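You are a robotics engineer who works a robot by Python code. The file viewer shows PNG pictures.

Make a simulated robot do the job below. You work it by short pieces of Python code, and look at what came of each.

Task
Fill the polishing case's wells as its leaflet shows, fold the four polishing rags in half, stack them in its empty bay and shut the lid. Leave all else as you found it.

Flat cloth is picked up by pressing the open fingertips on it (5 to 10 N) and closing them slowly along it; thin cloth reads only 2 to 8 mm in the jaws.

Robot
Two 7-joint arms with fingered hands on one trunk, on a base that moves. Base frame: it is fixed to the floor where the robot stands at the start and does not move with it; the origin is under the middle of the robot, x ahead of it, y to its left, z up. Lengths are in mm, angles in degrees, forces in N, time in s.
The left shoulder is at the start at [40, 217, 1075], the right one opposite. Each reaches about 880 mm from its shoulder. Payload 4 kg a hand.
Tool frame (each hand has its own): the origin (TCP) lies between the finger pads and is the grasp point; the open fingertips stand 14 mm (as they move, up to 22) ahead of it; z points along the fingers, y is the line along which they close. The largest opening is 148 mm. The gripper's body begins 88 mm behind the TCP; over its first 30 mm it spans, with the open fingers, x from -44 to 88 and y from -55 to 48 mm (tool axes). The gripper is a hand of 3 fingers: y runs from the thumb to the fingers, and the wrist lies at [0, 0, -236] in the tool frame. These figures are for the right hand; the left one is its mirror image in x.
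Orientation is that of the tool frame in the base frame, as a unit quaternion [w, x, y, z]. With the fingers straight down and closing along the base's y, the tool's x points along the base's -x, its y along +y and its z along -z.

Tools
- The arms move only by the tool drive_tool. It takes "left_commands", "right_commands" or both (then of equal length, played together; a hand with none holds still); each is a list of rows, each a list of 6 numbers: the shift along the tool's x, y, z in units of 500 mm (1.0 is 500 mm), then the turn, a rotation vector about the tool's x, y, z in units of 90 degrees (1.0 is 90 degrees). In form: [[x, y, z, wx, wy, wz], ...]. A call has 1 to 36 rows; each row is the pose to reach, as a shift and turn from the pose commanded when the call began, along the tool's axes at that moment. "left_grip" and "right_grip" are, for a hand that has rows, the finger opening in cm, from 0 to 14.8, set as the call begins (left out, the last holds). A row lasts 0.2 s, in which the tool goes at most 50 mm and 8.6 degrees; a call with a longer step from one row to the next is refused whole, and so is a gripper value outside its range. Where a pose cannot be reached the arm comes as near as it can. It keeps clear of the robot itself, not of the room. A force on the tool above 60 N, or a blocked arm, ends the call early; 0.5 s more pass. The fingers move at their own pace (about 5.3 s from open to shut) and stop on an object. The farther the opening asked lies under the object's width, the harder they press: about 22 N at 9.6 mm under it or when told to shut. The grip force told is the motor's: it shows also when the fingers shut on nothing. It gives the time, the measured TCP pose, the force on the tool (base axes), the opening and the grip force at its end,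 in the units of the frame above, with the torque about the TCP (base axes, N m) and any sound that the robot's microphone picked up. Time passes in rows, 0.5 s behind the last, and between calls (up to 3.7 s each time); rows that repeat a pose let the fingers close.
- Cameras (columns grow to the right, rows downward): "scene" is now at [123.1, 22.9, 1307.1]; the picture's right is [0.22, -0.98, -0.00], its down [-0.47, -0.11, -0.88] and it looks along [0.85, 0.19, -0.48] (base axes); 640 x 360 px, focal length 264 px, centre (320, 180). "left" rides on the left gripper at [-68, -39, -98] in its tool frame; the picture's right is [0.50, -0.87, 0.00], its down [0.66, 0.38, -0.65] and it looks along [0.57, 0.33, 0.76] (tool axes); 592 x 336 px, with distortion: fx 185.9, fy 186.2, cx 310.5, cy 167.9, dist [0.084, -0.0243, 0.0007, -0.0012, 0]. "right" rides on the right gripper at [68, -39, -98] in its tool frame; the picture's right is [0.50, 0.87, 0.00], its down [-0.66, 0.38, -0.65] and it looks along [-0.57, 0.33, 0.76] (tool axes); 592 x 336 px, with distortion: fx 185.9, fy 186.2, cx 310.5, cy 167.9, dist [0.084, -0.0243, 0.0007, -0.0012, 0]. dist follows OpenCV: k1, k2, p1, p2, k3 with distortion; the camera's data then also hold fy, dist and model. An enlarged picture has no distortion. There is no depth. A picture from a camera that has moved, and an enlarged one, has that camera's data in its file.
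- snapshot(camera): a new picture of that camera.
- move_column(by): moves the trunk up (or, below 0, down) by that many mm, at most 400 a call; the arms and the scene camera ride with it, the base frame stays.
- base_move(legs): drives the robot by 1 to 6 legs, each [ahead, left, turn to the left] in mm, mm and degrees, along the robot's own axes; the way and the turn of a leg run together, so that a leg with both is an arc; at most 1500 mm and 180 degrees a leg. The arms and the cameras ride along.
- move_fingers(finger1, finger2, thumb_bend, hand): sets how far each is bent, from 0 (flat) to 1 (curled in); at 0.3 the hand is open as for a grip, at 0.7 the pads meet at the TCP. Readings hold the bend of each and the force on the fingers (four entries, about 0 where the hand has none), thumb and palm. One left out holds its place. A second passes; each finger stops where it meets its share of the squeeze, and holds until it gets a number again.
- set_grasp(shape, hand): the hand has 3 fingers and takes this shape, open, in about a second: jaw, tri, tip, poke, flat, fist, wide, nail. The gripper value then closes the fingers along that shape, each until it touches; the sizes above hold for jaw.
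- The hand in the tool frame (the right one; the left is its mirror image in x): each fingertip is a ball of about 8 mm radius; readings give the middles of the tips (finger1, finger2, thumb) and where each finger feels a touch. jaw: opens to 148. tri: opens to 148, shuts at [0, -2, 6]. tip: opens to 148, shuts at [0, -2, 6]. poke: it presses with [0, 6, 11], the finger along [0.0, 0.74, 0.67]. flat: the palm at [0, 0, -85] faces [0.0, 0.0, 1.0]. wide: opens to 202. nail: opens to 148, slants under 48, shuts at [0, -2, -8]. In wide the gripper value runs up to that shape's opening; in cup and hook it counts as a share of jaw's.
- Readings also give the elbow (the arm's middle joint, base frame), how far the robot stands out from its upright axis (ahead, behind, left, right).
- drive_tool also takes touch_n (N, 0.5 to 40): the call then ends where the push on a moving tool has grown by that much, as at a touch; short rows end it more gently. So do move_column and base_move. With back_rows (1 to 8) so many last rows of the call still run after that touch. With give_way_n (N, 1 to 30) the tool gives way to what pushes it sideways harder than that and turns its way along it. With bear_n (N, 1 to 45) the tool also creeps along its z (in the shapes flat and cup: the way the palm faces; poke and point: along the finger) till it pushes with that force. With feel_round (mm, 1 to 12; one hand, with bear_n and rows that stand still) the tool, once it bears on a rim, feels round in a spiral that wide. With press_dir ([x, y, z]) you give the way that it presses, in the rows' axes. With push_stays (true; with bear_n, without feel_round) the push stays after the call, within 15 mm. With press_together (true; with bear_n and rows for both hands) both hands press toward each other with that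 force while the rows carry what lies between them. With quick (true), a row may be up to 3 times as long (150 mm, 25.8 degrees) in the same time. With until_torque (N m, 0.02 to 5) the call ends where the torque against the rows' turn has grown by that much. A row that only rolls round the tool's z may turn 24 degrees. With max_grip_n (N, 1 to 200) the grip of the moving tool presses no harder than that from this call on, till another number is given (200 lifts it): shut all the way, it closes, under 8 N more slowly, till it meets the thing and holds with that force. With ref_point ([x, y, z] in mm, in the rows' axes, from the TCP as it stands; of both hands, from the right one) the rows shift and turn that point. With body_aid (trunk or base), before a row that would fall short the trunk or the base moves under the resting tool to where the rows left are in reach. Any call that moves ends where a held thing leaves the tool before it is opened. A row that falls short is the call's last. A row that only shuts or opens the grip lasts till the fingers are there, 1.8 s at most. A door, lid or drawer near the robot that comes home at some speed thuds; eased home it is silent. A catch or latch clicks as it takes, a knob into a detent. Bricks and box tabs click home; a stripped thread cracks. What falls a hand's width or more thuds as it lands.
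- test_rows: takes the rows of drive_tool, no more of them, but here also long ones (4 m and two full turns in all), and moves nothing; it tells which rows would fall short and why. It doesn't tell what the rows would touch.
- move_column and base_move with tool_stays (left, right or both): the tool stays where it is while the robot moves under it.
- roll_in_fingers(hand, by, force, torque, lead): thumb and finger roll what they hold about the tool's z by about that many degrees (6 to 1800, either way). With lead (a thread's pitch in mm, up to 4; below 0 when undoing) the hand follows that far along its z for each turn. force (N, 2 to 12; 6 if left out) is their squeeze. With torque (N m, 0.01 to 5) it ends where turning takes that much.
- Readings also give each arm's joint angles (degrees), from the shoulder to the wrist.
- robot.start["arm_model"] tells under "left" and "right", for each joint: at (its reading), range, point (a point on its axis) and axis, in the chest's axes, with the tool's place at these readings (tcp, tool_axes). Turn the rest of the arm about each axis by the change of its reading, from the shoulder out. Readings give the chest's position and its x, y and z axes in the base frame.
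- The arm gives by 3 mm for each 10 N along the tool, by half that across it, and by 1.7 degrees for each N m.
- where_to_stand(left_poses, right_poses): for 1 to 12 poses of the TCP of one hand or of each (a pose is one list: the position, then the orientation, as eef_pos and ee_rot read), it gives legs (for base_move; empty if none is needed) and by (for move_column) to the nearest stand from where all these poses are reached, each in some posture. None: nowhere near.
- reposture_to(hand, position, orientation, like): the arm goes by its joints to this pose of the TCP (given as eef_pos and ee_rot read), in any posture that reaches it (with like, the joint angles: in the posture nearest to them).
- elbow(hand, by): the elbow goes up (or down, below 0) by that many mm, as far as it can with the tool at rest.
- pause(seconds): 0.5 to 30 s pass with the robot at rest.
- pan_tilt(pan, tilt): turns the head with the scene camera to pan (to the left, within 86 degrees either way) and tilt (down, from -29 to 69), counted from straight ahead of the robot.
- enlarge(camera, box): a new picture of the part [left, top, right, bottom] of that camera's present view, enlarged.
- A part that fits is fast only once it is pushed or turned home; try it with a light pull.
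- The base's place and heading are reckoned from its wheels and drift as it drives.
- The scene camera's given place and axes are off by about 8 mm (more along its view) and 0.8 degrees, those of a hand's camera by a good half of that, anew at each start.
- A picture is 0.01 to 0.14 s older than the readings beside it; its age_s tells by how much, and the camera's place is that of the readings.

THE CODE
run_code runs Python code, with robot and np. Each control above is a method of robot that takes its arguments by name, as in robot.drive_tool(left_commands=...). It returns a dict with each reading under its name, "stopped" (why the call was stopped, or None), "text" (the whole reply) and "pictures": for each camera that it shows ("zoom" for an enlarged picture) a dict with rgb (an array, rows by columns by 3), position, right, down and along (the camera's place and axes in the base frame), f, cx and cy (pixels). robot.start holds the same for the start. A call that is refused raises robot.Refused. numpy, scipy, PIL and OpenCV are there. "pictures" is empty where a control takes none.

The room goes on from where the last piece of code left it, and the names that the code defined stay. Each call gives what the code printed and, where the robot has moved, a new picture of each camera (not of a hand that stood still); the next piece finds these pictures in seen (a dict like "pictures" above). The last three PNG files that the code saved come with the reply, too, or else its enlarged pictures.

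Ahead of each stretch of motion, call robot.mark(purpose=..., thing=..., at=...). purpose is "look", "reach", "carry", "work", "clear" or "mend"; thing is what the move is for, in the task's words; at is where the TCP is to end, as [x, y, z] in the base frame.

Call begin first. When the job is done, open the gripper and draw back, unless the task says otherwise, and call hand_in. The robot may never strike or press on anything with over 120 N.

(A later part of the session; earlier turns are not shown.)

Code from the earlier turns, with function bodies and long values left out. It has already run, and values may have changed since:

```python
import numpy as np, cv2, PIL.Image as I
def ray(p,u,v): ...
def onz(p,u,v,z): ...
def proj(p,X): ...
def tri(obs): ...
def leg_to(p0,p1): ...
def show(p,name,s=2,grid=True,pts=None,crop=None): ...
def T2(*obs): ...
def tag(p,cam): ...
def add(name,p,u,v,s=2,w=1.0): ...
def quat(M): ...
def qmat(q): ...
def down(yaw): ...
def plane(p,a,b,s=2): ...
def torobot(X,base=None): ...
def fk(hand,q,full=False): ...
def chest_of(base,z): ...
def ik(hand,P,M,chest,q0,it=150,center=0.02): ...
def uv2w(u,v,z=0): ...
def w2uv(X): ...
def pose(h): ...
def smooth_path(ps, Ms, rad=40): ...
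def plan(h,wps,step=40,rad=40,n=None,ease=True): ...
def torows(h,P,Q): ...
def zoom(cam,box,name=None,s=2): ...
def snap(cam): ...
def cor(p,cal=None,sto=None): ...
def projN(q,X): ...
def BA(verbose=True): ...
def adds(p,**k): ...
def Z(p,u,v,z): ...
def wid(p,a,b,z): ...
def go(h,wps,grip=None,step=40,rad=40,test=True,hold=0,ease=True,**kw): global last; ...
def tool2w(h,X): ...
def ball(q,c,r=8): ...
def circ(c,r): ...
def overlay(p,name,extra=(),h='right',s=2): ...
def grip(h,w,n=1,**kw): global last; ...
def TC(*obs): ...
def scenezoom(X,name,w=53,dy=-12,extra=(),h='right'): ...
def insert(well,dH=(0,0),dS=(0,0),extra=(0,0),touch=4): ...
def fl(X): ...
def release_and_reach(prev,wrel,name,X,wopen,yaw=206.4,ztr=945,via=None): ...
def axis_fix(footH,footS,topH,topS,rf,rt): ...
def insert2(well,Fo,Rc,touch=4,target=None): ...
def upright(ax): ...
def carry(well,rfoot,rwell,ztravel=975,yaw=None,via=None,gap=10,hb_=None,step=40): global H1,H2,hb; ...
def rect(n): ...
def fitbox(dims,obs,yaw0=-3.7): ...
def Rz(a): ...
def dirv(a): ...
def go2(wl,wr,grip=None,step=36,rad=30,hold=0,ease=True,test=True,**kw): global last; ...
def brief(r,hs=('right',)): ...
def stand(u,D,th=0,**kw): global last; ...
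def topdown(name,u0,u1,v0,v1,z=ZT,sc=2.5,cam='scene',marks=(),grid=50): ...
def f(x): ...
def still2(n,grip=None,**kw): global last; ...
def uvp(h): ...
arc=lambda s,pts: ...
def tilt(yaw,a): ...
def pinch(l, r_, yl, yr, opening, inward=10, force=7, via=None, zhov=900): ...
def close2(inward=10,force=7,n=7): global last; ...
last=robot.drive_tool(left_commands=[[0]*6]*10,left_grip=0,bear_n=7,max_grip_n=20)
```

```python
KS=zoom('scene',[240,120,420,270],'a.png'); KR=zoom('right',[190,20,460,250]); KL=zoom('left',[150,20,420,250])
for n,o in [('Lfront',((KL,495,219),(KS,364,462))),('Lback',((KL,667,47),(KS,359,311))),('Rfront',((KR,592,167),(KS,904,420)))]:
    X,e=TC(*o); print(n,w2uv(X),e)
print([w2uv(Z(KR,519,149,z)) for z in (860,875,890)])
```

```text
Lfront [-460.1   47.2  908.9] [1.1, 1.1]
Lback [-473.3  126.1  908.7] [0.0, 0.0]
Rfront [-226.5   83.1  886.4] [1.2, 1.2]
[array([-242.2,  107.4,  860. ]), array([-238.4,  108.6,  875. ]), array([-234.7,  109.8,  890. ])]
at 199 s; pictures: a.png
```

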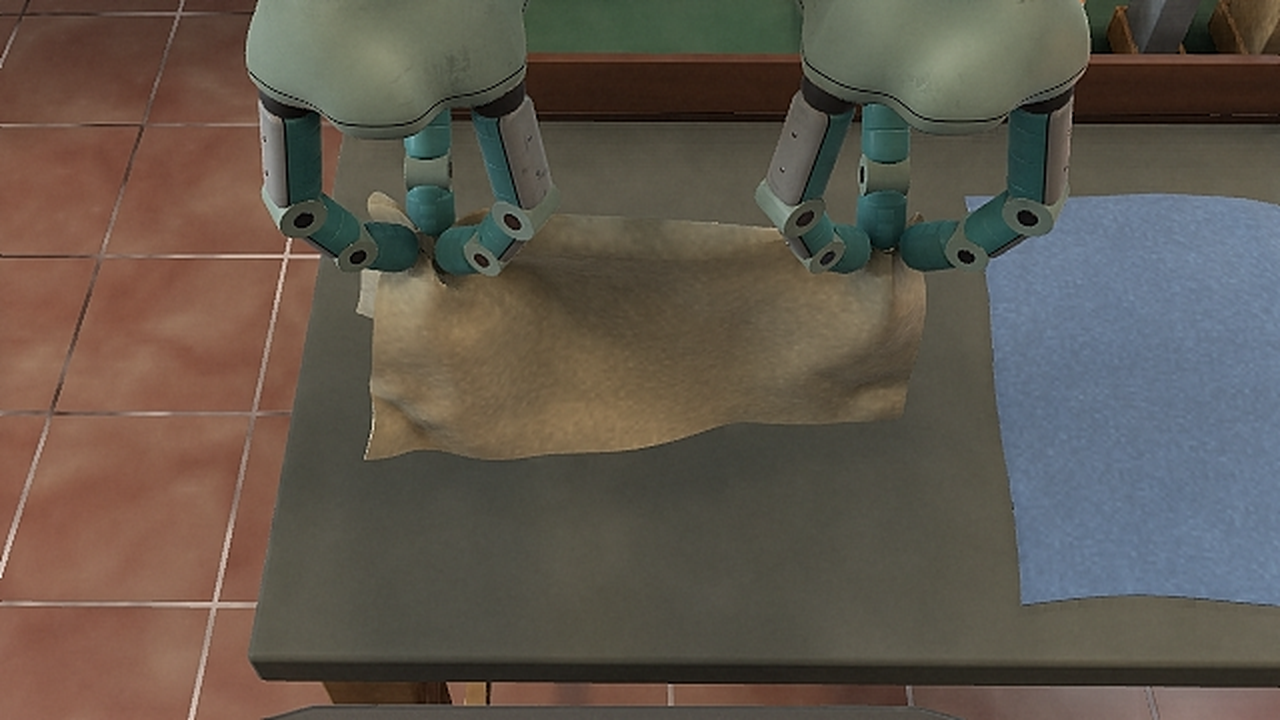

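```python
robot.mark(purpose="mend", thing="cream polishing rag", at=fl(uv2w(-253,235,848)))
def sweep(ul,ur,yl,yr,pts,dzl=0,**kw):
    return go2([(uv2w(ul,v,z+dzl*(z-848)/100),tilt(yl,a)) for v,z,a in pts],[(uv2w(ur,v,z),tilt(yr,a)) for v,z,a in pts],**kw)
sweep(-428,-251,270,270,[(50,965,-8),(105,928,-15),(175,895,-15),(235,850,-15)],dzl=-10,step=22,rad=25)
T=topdown('a.png',-540,-160,-20,330,sc=2.5)
zoom('right',[190,20,460,250],'b.png'); zoom('left',[150,20,420,250],'c.png');
```

```text
t 202.7 stopped: None []
  left uv [-427.7  234.2  849.4] F [2.8, -0.7, 0.8] w 9.6 gf 20.1 ff [0.0, 0.1, 0.1, 0.0, 0.0, 0.0] 
    tips [[-11.6, 6.8, 3.7], [9.8, 10.0, 3.1], [0.3, -1.9, 4.0]] q [86.0, 10.0, -101.0, 57.0, -110.0, 107.0, 12.0] chest z 1167.9
  right uv [-250.5  234.7  850.2] F [-2.4, 1.0, 0.6] w 8.0 gf 20.0 ff [0.0, 0.0, 0.0, 0.0, 0.0, 0.1] 
    tips [[13.6, 8.2, 2.8], [-13.3, 8.9, 3.7], [-0.1, 1.0, 3.5]] q [86.0, 15.0, -101.0, 61.0, -111.0, 107.0, 11.0] chest z 1167.9
at 203 s; pictures: scene, right, left, a.png, b.png, c.png
```

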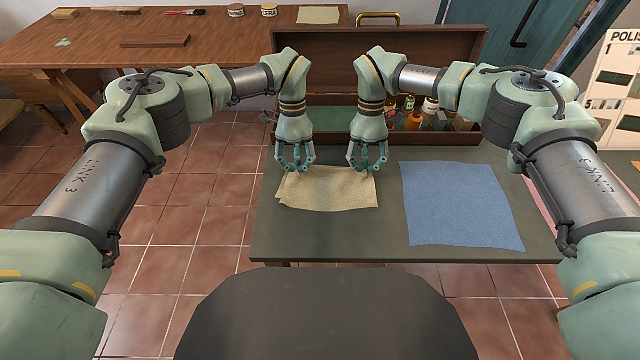

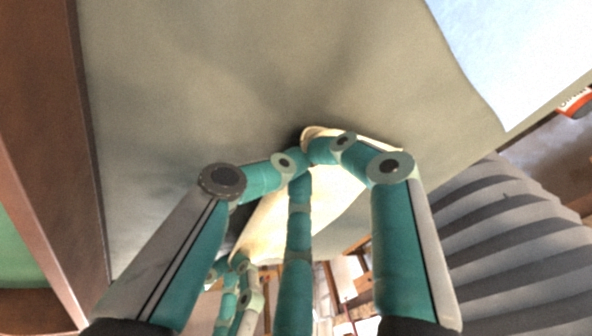

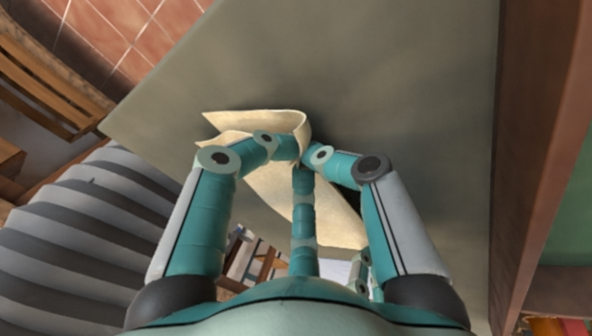

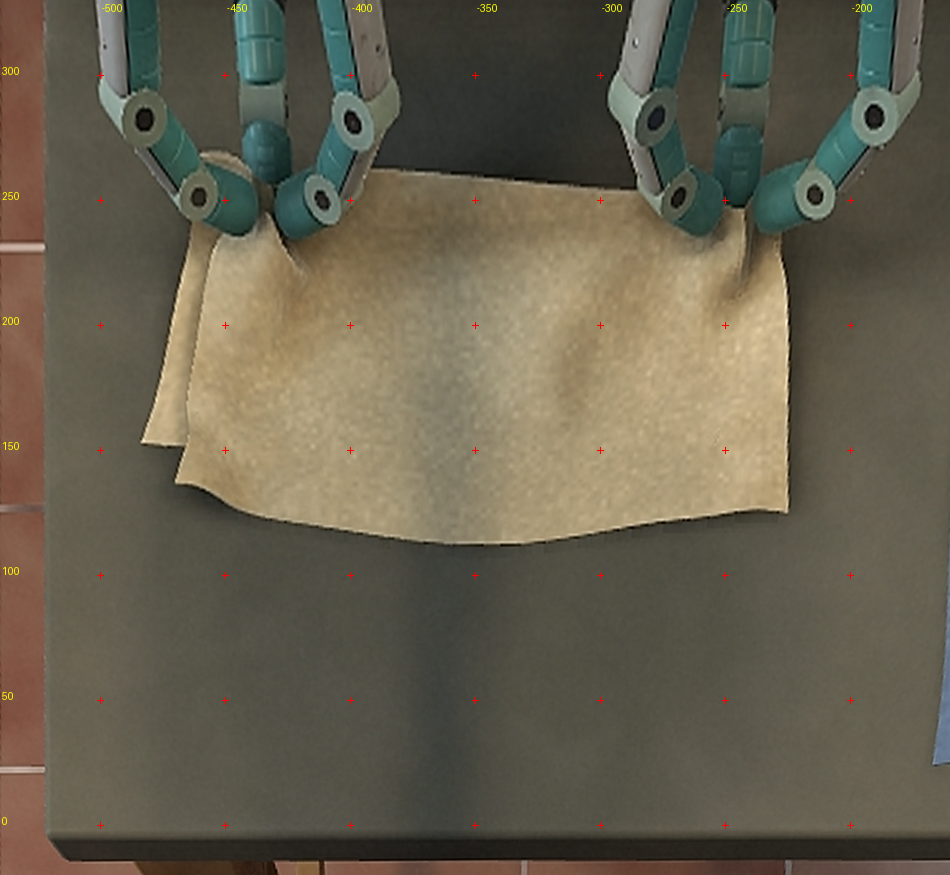

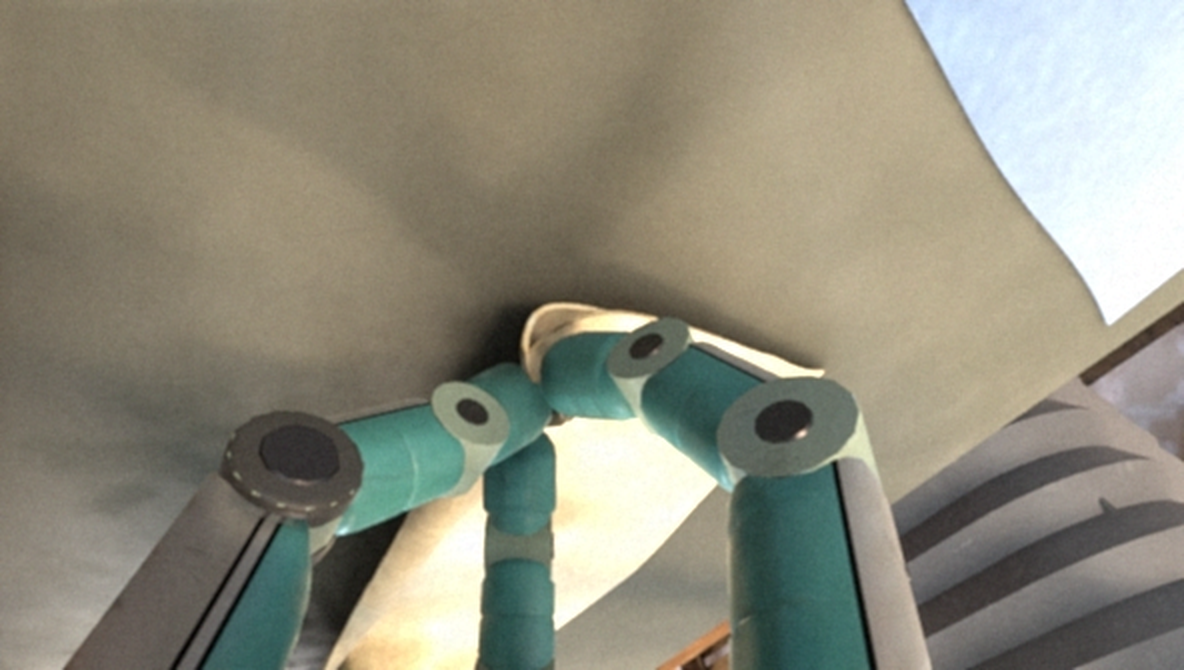

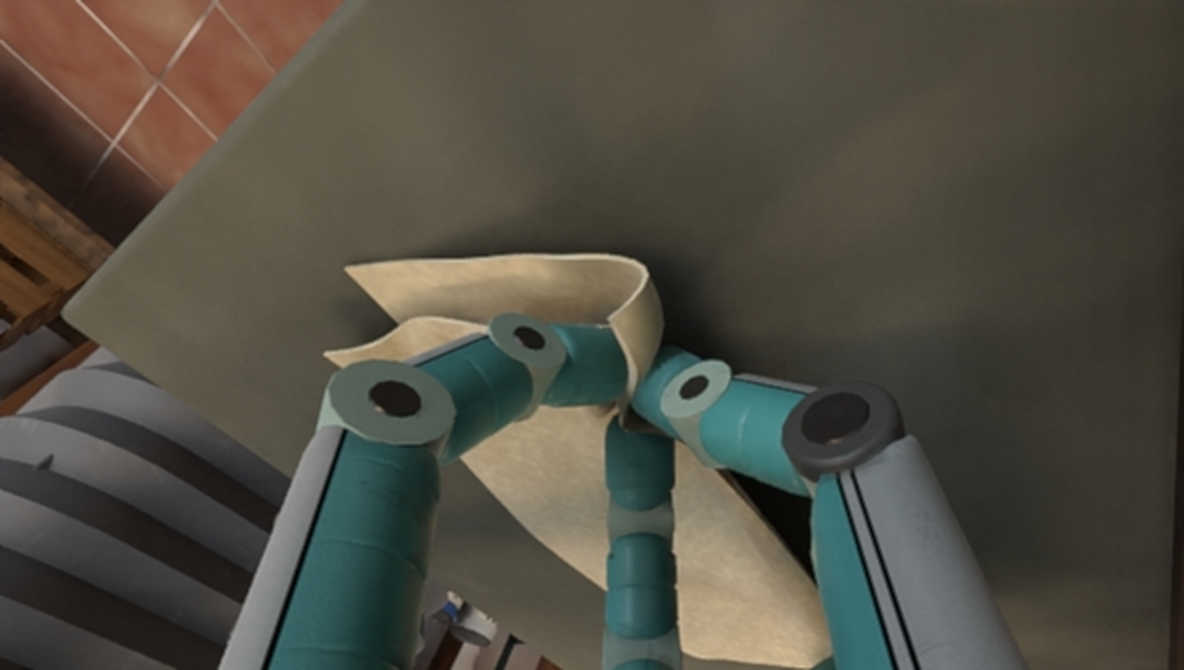

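```python
robot.mark(purpose="clear", thing="cream polishing rag", at=fl(uv2w(-258,150,930)))
l,r_=uvp('left'),uvp('right')
go2([uv2w(l[0]+2,l[1],846)],[uv2w(r_[0]-2,r_[1],846)],grip=46,step=2,hold=2,ease=False)
go2([(uv2w(l[0],l[1]+3,895),tilt(270,-8)),(uv2w(-444,200,940),tilt(270,0))],[(uv2w(r_[0],r_[1]+3,895),tilt(270,-8)),(uv2w(-258,200,940),tilt(270,0))],step=30,rad=25)
T=topdown('a.png',-540,130,-20,330,sc=2)
zoom('right',[230,20,460,250],'b.png'); zoom('left',[150,20,400,250],'c.png');
```

```text
t 203.7 stopped: None []
  left uv [-426.2  234.9  846.2] F [-0.1, -0.2, 1.1] w 45.8 gf 0.1 ff [0.1, 0.1, 0.1, 0.1, 0.0, 0.1] 
    tips [[-27.3, 15.5, 5.5], [28.5, 14.9, 6.0], [0.3, -31.3, 5.6]] q [86.0, 10.0, -101.0, 57.0, -110.0, 107.0, 12.0] chest z 1167.8
  right uv [-251.9  235.6  845.7] F [-0.3, 0.9, 1.0] w 45.6 gf 0.0 ff [0.0, 0.0, 0.1, 0.0, 0.0, 0.0] 
    tips [[26.8, 14.7, 6.8], [-26.3, 15.4, 6.2], [-0.9, -31.0, 6.4]] q [86.0, 14.0, -101.0, 60.0, -111.0, 107.0, 11.0] chest z 1167.8
t 205.5 stopped: None []
  left uv [-444.   199.3  939.8] F [-0.1, 0.1, -0.3] w 45.9 gf 0.1 ff [0.0, 0.1, 0.1, 0.0, 0.1, 0.0] 
    tips [[-27.3, 15.5, 5.5], [28.5, 14.9, 6.0], [0.3, -31.3, 5.6]] q [95.0, 24.0, -96.0, 93.0, -118.0, 104.0, 36.0] chest z 1165.6
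  right uv [-258.2  198.7  940.7] F [0.0, 0.1, -0.2] w 45.8 gf 0.1 ff [0.1, 0.0, 0.1, 0.1, 0.1, 0.0] 
    tips [[26.8, 14.7, 6.8], [-26.3, 15.4, 6.2], [-0.9, -31.0, 6.4]] q [96.0, 25.0, -96.0, 94.0, -118.0, 104.0, 37.0] chest z 1165.6
at 206 s; pictures: scene, right, left, a.png, b.png, c.png
```

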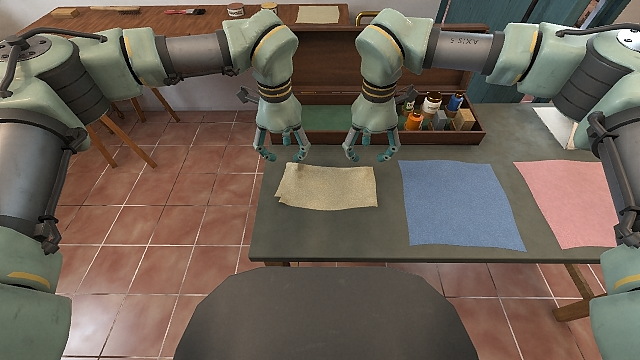

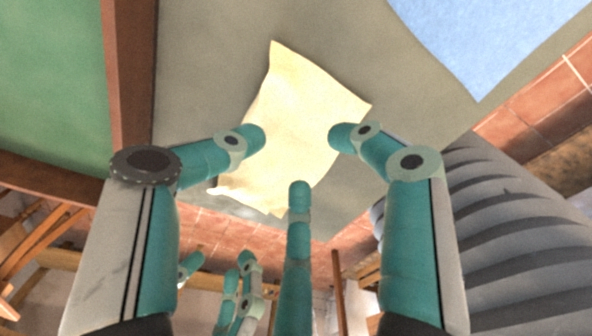

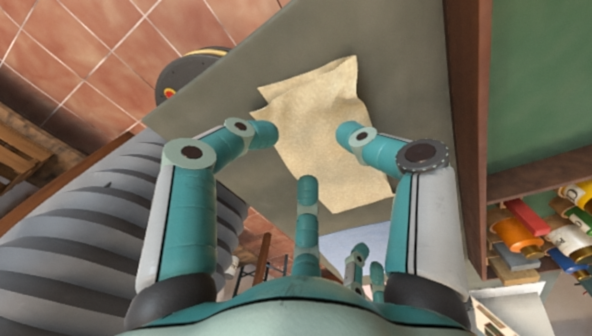

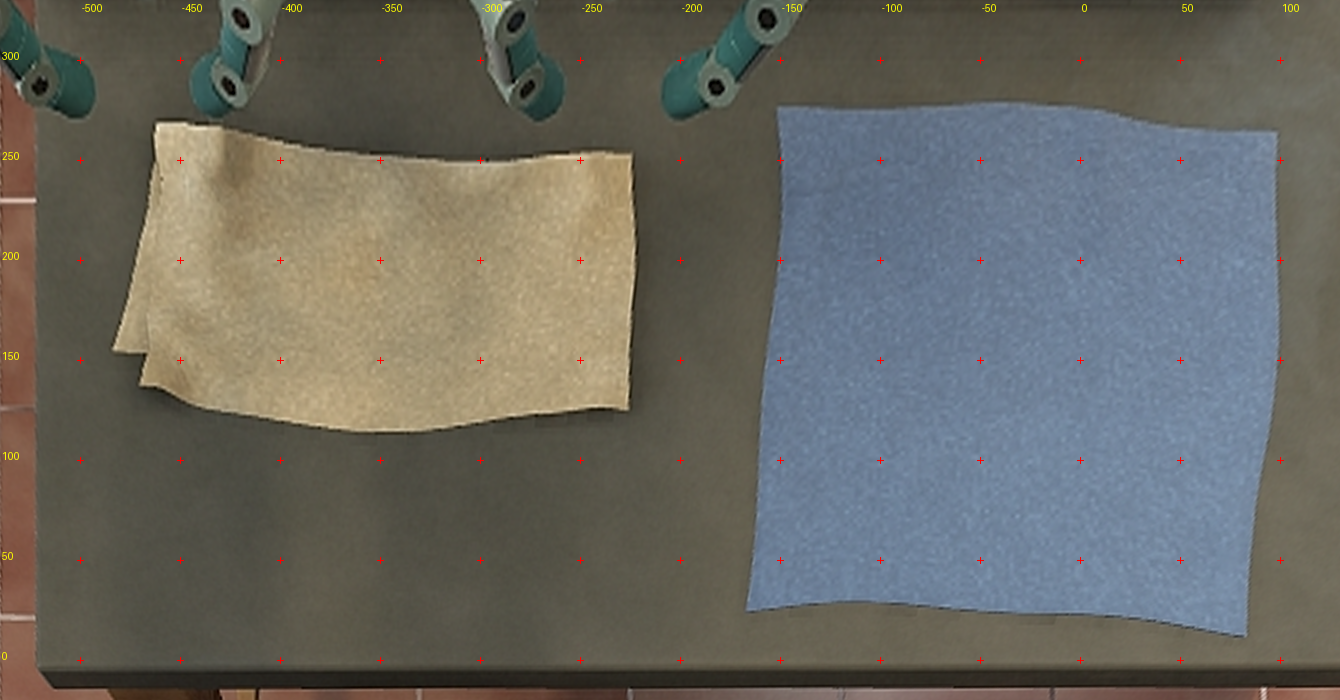

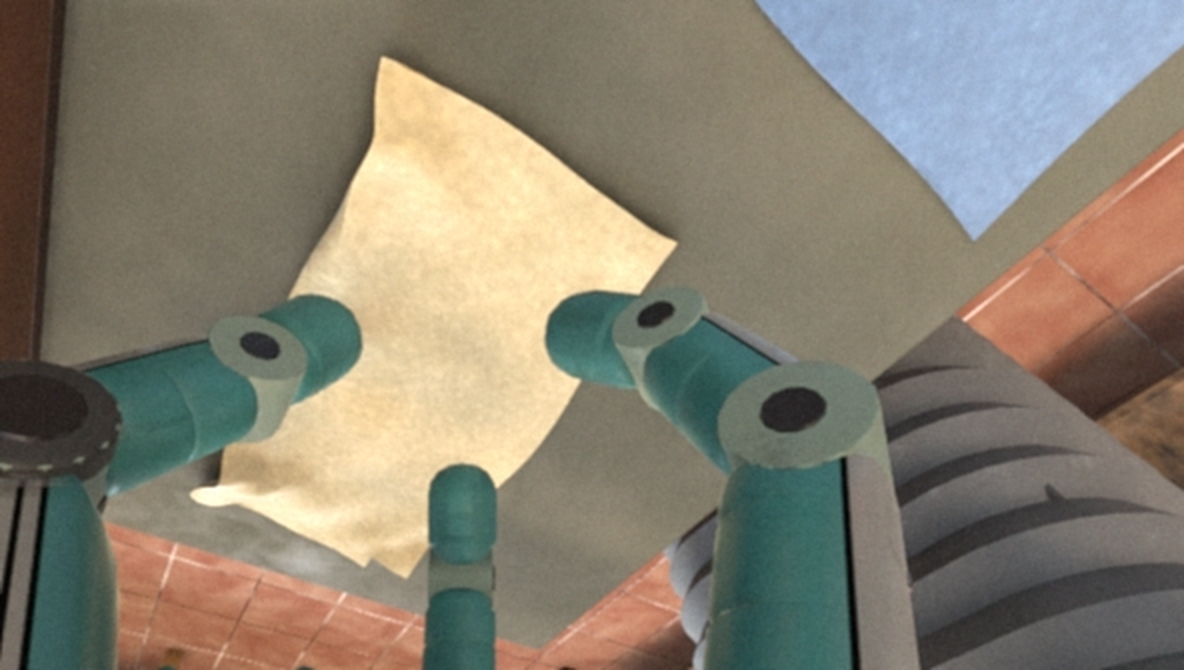

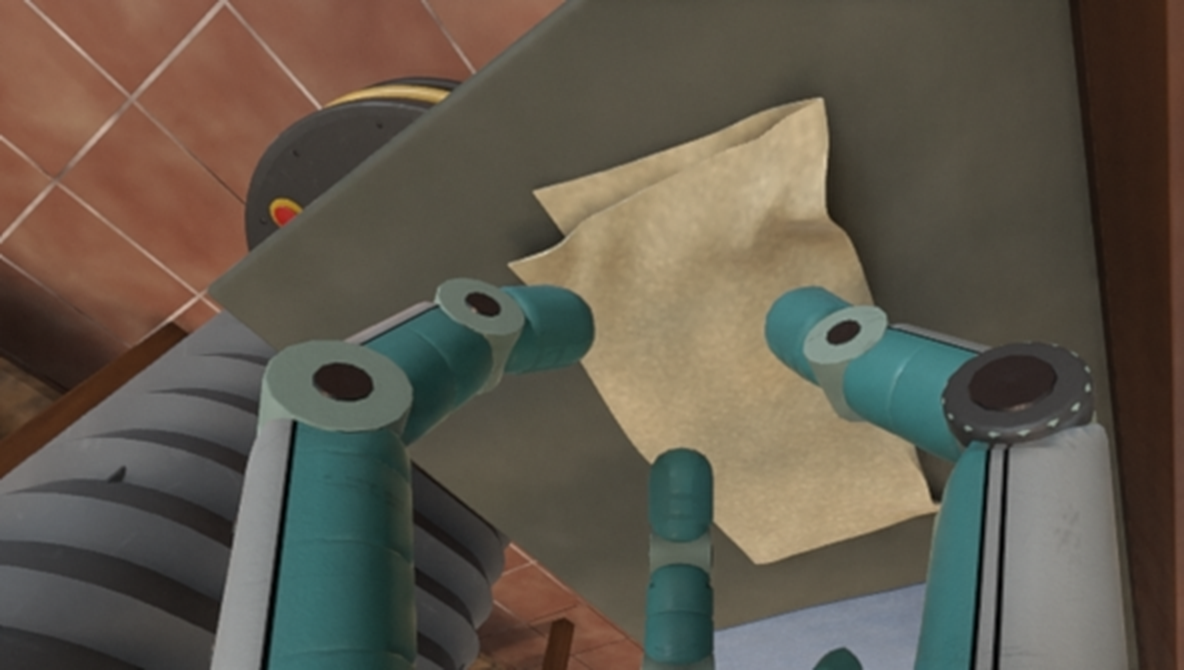

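```python
robot.mark(purpose="reach", thing="blue polishing rag", at=fl(uv2w(66,134,836)))
stand(-33,320)
def ragcorners(T,seed,tol=38):
    # colour mask of the rag round a seed (u,v); returns its outline in table coordinates
    arr=cv2.GaussianBlur(T['arr'],(0,0),1.5); lab=cv2.cvtColor(arr,cv2.COLOR_RGB2LAB).astype(float); sc=T['sc']
    x,y=int((seed[0]-T['u0'])*sc),int((T['v1']-seed[1])*sc); c=np.median(lab[y-15:y+15,x-15:x+15].reshape(-1,3),0)
    return c
T=topdown('a.png',-200,450,-20,330,sc=2)
```

```text
base None [ -26.9 -320.1] heading off 0.0
at 208 s; pictures: scene, right, left, a.png
```

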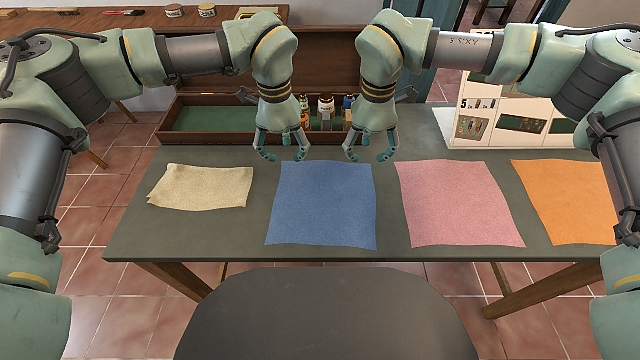

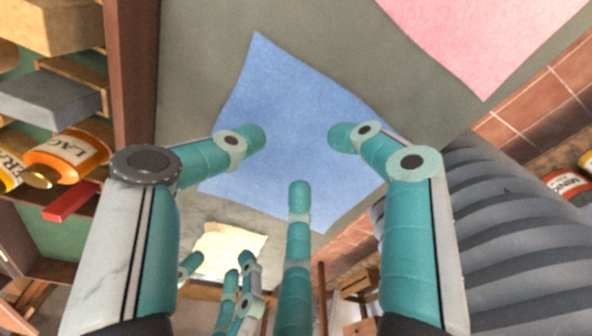

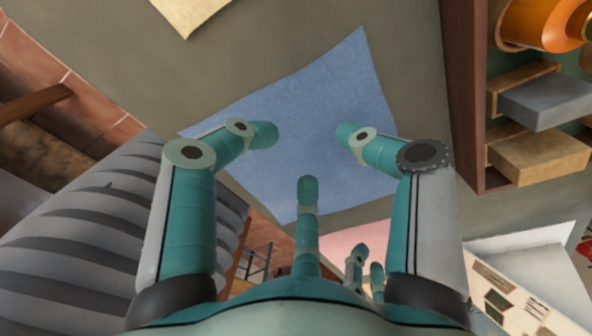

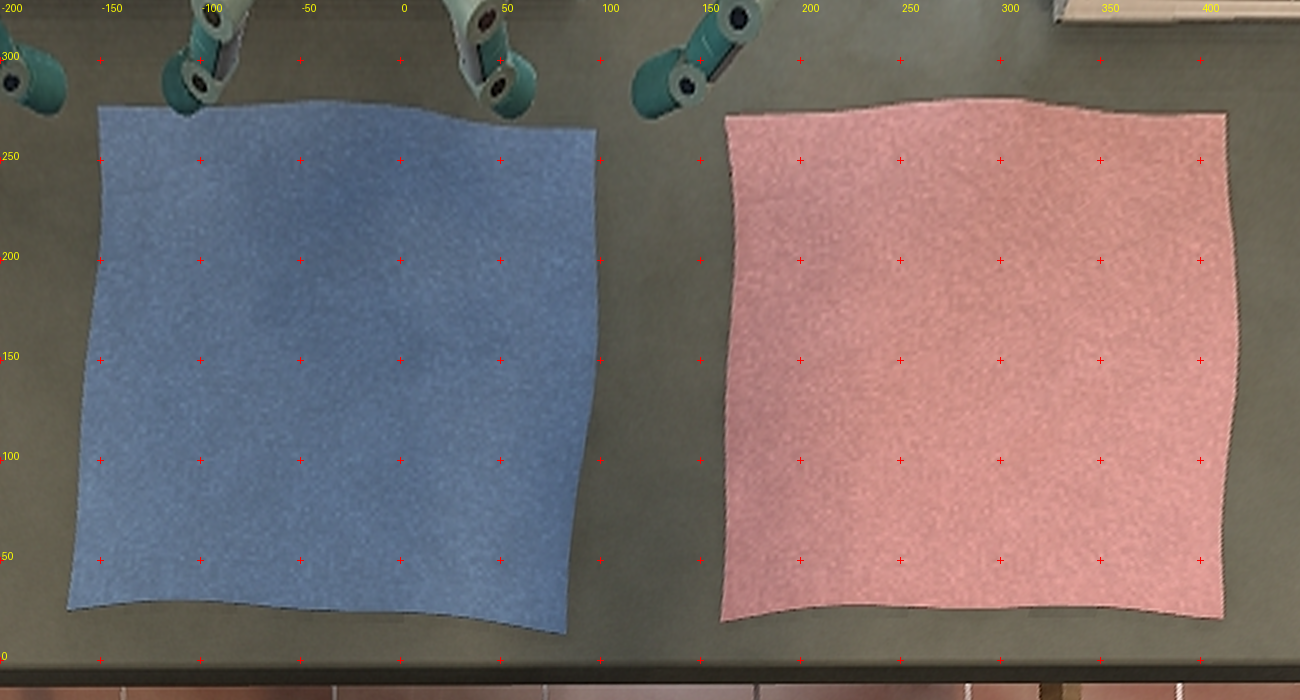

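```python
pinch((-124,146),(63,135),267,267,46)
robot.mark(purpose="work", thing="blue polishing rag", at=fl(uv2w(60,230,848)))
close2(inward=5,n=11)
zoom('right',[190,50,420,230],'b.png'); zoom('left',[190,50,420,230],'c.png');
T=topdown('a.png',-220,160,-20,330,sc=2.5)
```

```text
t 209.7 stopped: None []
  left uv [-122.   145.4  842.4] F [0.2, -0.3, 0.6] w 45.9 gf 0.0 ff [0.1, 0.1, 0.1, 0.0, 0.0, 0.0] 
    tips [[-27.3, 15.5, 5.5], [28.5, 14.9, 6.0], [0.3, -31.3, 5.6]] q [85.0, 27.0, -99.0, 105.0, -127.0, 97.0, 46.0] chest z 1165.7
  right uv [ 65.3 134.8 841.5] F [0.0, 0.5, -0.1] w 45.8 gf 0.1 ff [0.1, 0.1, 0.0, 0.1, 0.0, 0.0] 
    tips [[26.8, 14.7, 6.8], [-26.3, 15.4, 6.2], [-0.9, -31.0, 6.4]] q [84.0, 28.0, -98.0, 108.0, -128.0, 97.0, 54.0] chest z 1165.7
t 211.6 stopped: None []
  left uv [-121.9  145.6  835.7] F [-2.3, -0.8, 8.5] w 45.9 gf 0.1 ff [0.0, 0.0, 0.1, 0.0, 0.1, 0.0] 
    tips [[-27.3, 15.5, 5.5], [28.5, 14.9, 6.0], [0.3, -31.3, 5.6]] q [84.0, 27.0, -99.0, 104.0, -128.0, 96.0, 46.0] chest z 1165.8
  right uv [ 65.2 135.3 836. ] F [1.5, -0.1, 7.3] w 46.9 gf 0.0 ff [0.1, 0.0, 0.1, 0.0, 0.0, 0.0] 
    tips [[26.8, 14.7, 6.8], [-26.3, 15.4, 6.2], [-0.9, -31.0, 6.4]] q [83.0, 28.0, -98.0, 107.0, -129.0, 97.0, 54.0] chest z 1165.8
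t 214.1 stopped: stopped in row 11 (left hand): the held thing left the tool; the commanded pose is now the measured one []
  left uv [-116.6  145.1  834.9] F [-0.2, -0.2, 3.8] w 5.8 gf 0.1 ff [0.0, 0.1, 0.0, 0.0, 0.0, 0.0] 
    tips [[-16.6, 9.1, 5.3], [10.6, 6.2, 4.7], [-0.3, -3.5, 5.1]] q [84.0, 26.0, -99.0, 104.0, -128.0, 96.0, 47.0] chest z 1165.8
  right uv [ 60.1 135.2 835.5] F [0.0, 0.4, 4.1] w 5.1 gf 0.0 ff [0.1, 0.1, 0.0, 0.0, 0.0, 0.1] 
    tips [[14.9, 7.7, 4.5], [-11.8, 6.8, 5.3], [-0.2, -3.0, 4.9]] q [83.0, 27.0, -98.0, 107.0, -129.0, 97.0, 55.0] chest z 1165.8
at 214 s; pictures: scene, right, left, b.png, c.png, a.png
```

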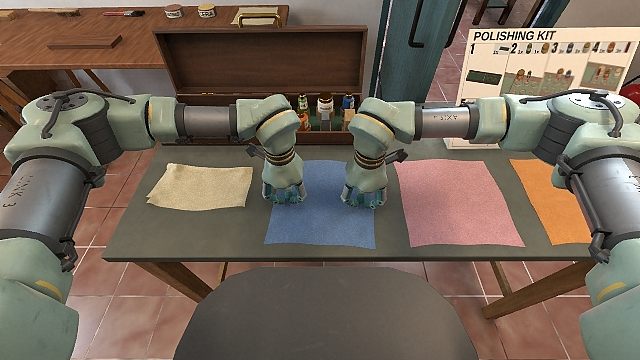

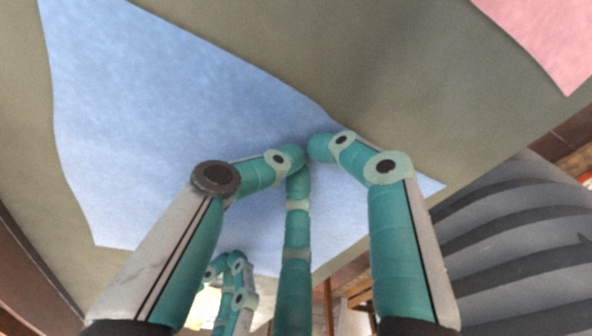

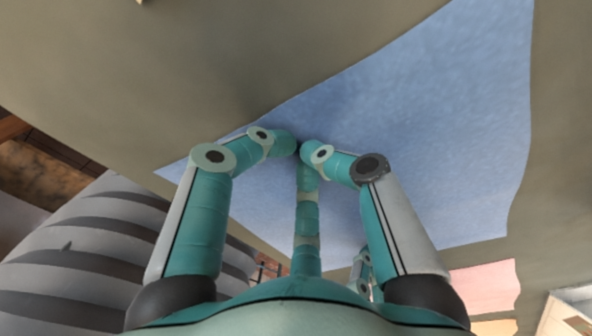

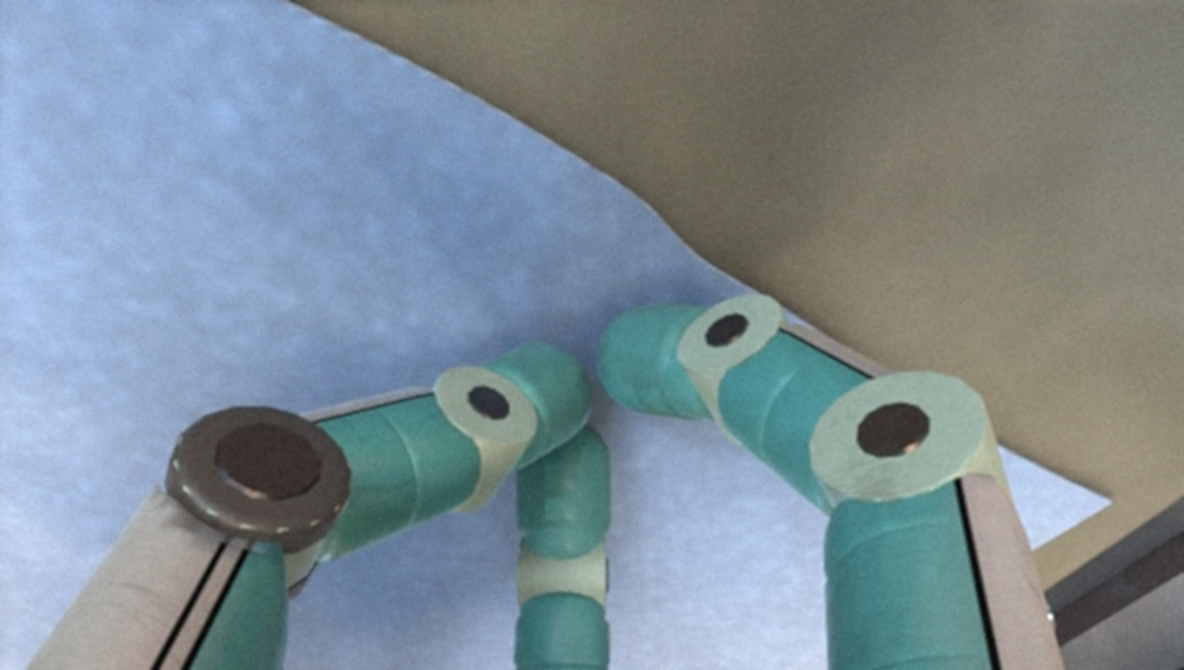

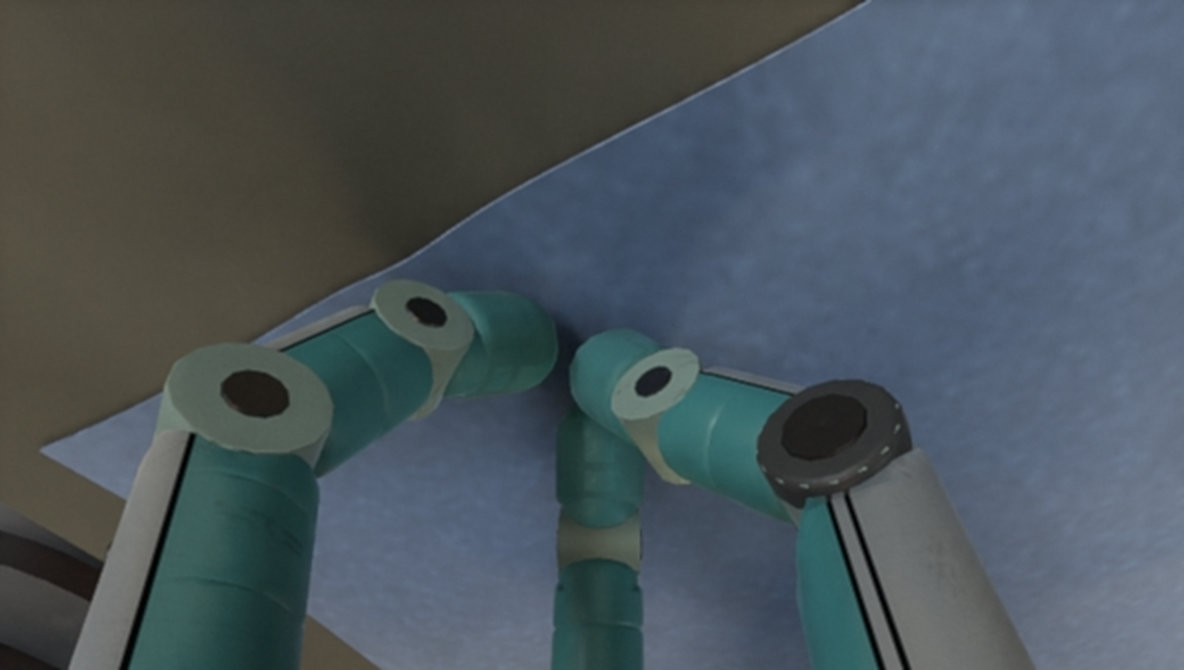

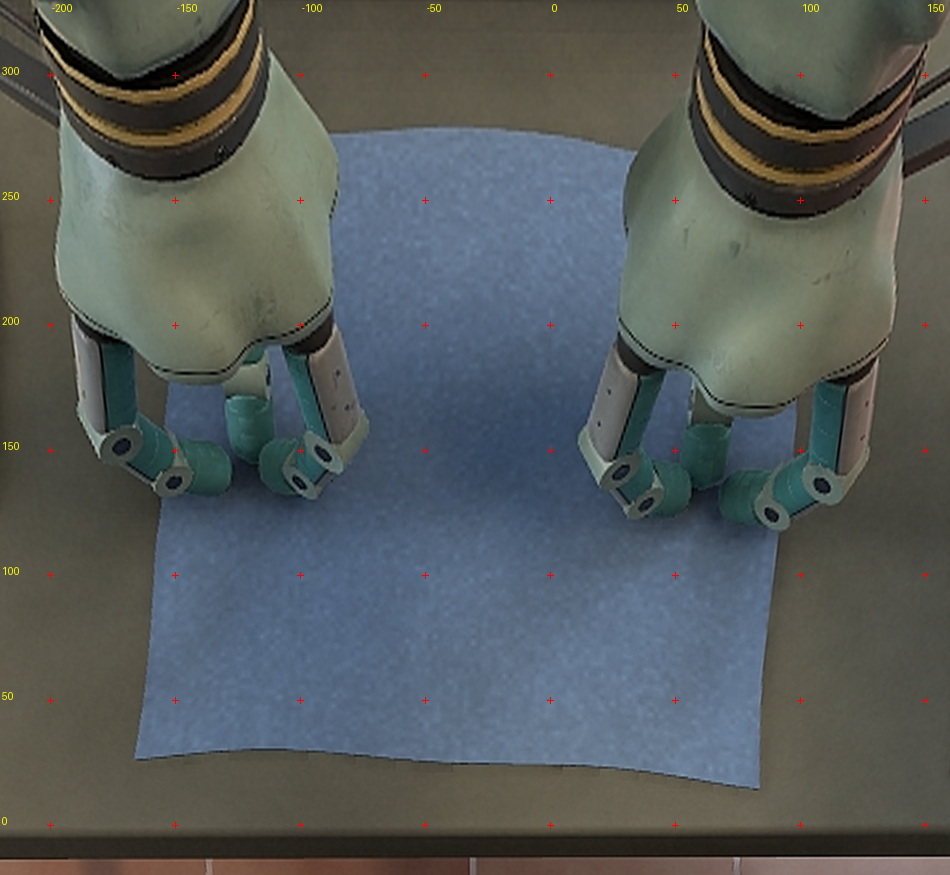

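```python
robot.mark(purpose="mend", thing="blue polishing rag", at=fl(uv2w(72,141,836)))
l,r_=uvp('left'),uvp('right')
go2([uv2w(l[0],l[1],850)],[uv2w(r_[0],r_[1],850)],step=15,ease=False)
go2([(uv2w(-133,152,856),tilt(297,0)),uv2w(-133,152,840)],[(uv2w(72,141,856),tilt(237,0)),uv2w(72,141,840)],grip=62,step=8,rad=5)
still2(5,bear_n=9)
still2(3,grip=40,bear_n=9)
zoom('right',[190,50,420,230],'b.png'); zoom('left',[190,50,420,230],'c.png');
```

```text
t 215.2 stopped: None []
  left uv [-116.6  145.5  848. ] F [0.0, 0.0, -0.2] w 0.0 gf 9.4 ff [0.0, 0.1, 0.1, 0.0, 0.1, 0.0] 
    tips [[-9.5, 4.0, 7.3], [8.4, 3.1, 8.9], [0.4, -5.0, 7.4]] q [85.0, 26.0, -98.0, 105.0, -127.0, 97.0, 47.0] chest z 1165.7
  right uv [ 61.  135.6 848.4] F [-0.3, 0.1, -0.7] w 0.0 gf 4.7 ff [0.0, 0.0, 0.0, 0.0, 0.1, 0.0] 
    tips [[8.7, 4.3, 6.9], [-10.1, 4.3, 5.3], [0.1, -2.6, 6.1]] q [85.0, 27.0, -98.0, 108.0, -128.0, 98.0, 54.0] chest z 1165.7
t 218.2 stopped: None []
  left uv [-133.2  151.9  840.6] F [-0.4, 0.2, 0.7] w 61.1 gf 0.0 ff [0.0, 0.1, 0.0, 0.1, 0.0, 0.0] 
    tips [[-34.2, 20.1, 5.5], [33.9, 18.6, 5.9], [-0.2, -38.9, 6.3]] q [81.0, 29.0, -94.0, 104.0, -131.0, 101.0, 72.0] chest z 1165.7
  right uv [ 71.8 140.8 839.6] F [0.1, 0.1, 0.6] w 63.4 gf 0.0 ff [0.0, 0.0, 0.0, 0.0, 0.0, 0.0] 
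    tips [[35.5, 21.2, 6.6], [-34.1, 20.2, 6.5], [-0.3, -38.6, 6.4]] q [81.0, 29.0, -94.0, 106.0, -132.0, 102.0, 80.0] chest z 1165.7
t 219.9 stopped: None []
  left uv [-132.7  151.7  835.4] F [-0.8, -0.5, 9.9] w 62.6 gf 0.1 ff [0.0, 0.0, 0.0, 0.0, 0.1, 0.1] 
    tips [[-34.6, 19.0, 6.0], [33.9, 18.6, 5.9], [-0.2, -38.9, 6.3]] q [81.0, 28.0, -94.0, 103.0, -131.0, 100.0, 72.0] chest z 1165.7
  right uv [ 70.4 140.4 835.5] F [-1.0, -0.5, 7.6] w 57.9 gf 1.5 ff [0.0, 0.1, 0.1, 0.0, 0.0, 0.1] 
    tips [[32.4, 17.6, 4.6], [-31.9, 17.6, 4.8], [0.0, -34.5, 5.2]] q [80.0, 28.0, -94.0, 106.0, -132.0, 102.0, 80.0] chest z 1165.7
t 221.3 stopped: stopped in row 1 (right hand): the held thing left the tool; the commanded pose is now the measured one []
  left uv [-132.8  151.9  835.6] F [-0.9, 0.4, 8.9] w 33.9 gf 0.1 ff [0.0, 0.0, 0.1, 0.0, 0.0, 0.1] 
    tips [[-23.2, 13.6, 6.2], [22.3, 14.0, 5.8], [-0.1, -27.5, 6.6]] q [81.0, 29.0, -94.0, 104.0, -131.0, 100.0, 72.0] chest z 1165.9
  right uv [ 71.  141.6 836.2] F [2.1, 1.4, 10.5] w 41.0 gf 0.0 ff [0.1, 0.0, 0.1, 0.0, 0.0, 0.0] 
    tips [[22.6, 14.3, 6.2], [-25.9, 15.4, 5.1], [0.3, -29.8, 5.7]] q [80.0, 28.0, -94.0, 106.0, -133.0, 102.0, 80.0] chest z 1165.9
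at 222 s; pictures: scene, right, left, b.png, c.png
```

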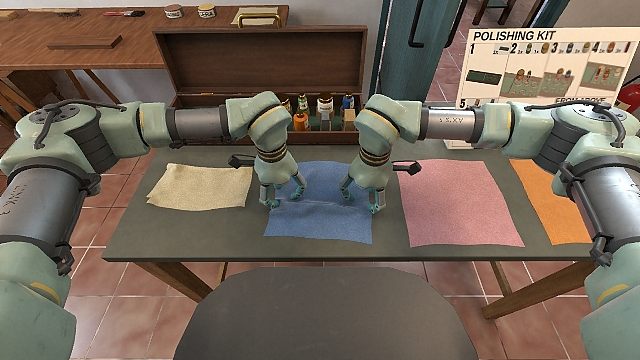

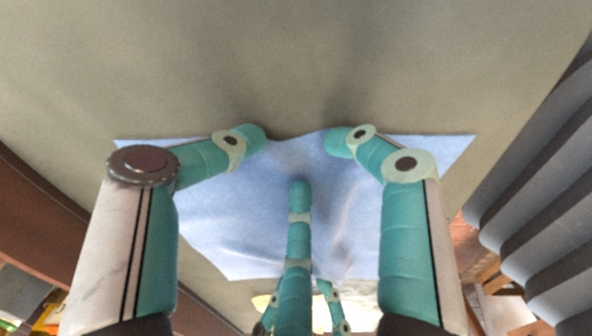

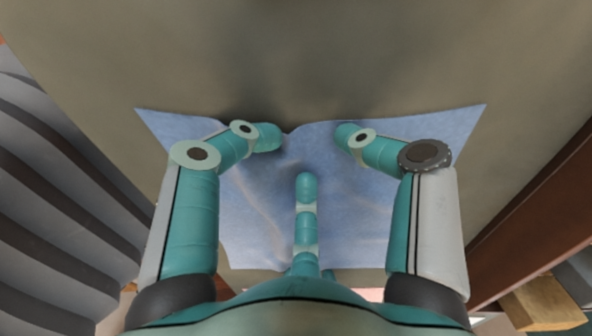

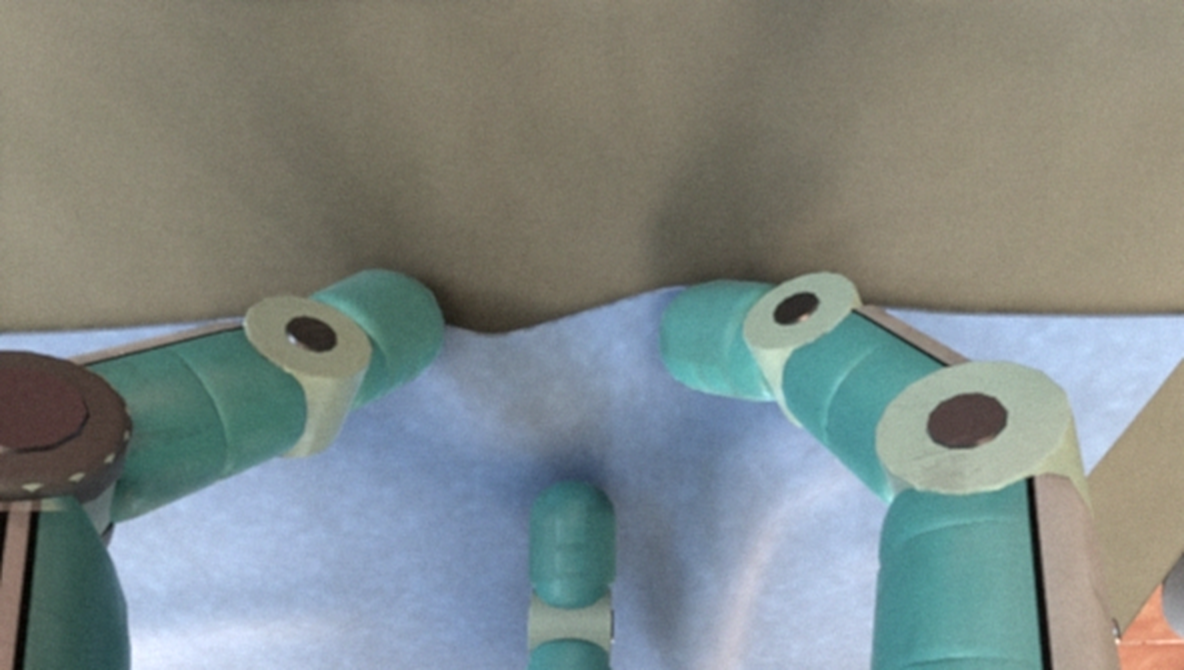

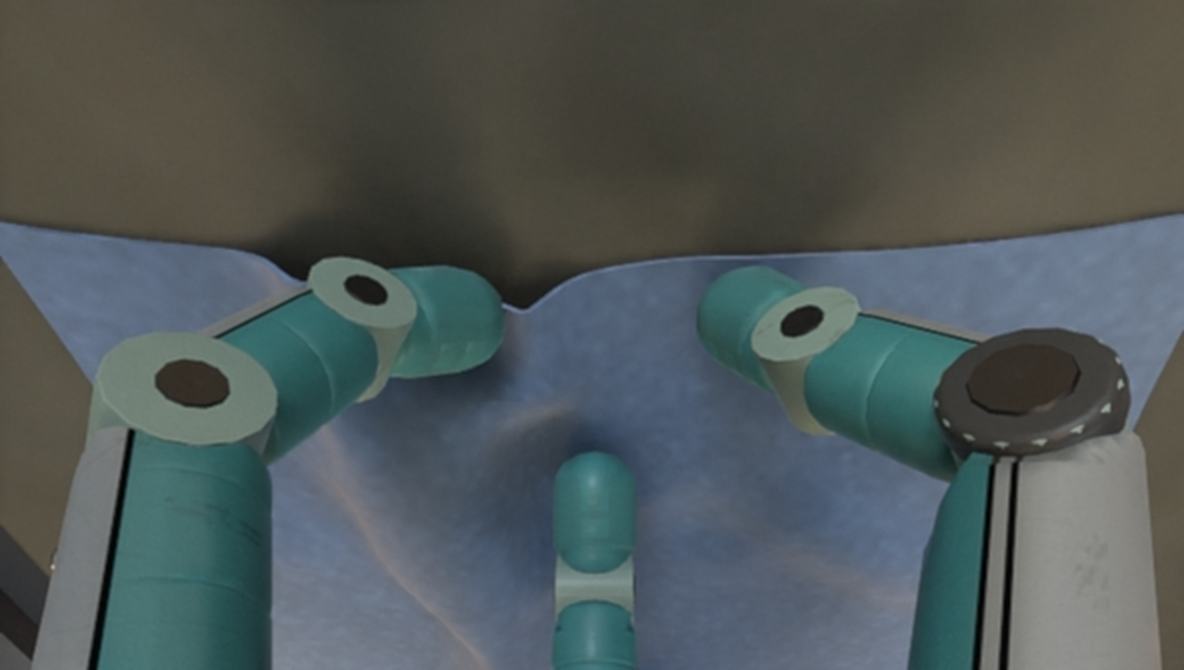

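```python
still2(8,grip=0,bear_n=8,max_grip_n=20)
zoom('right',[190,50,420,230],'b.png'); zoom('left',[190,50,420,230],'c.png');
T=topdown('a.png',-220,160,-20,330,sc=2.5)
```

```text
t 228.8 stopped: None []
  left uv [-132.4  151.6  833.5] F [1.7, -0.7, 9.2] w 12.3 gf 19.1 ff [0.1, 0.0, 0.0, 0.0, 0.1, 0.1] 
    tips [[-11.5, 7.1, 2.8], [7.7, 6.5, 1.3], [0.0, -2.0, 2.5]] q [80.0, 28.0, -94.0, 104.0, -131.0, 100.0, 72.0] chest z 1165.7
  right uv [ 70.6 140.6 835.9] F [-0.9, -0.8, 6.8] w 38.6 gf 0.1 ff [0.0, 0.0, 0.0, 0.1, 0.0, 0.0] 
    tips [[21.8, 13.9, 4.7], [-23.2, 13.7, 5.9], [0.3, -27.8, 6.2]] q [80.0, 28.0, -94.0, 106.0, -132.0, 102.0, 80.0] chest z 1165.7
at 229 s; pictures: scene, right, left, b.png, c.png, a.png
```

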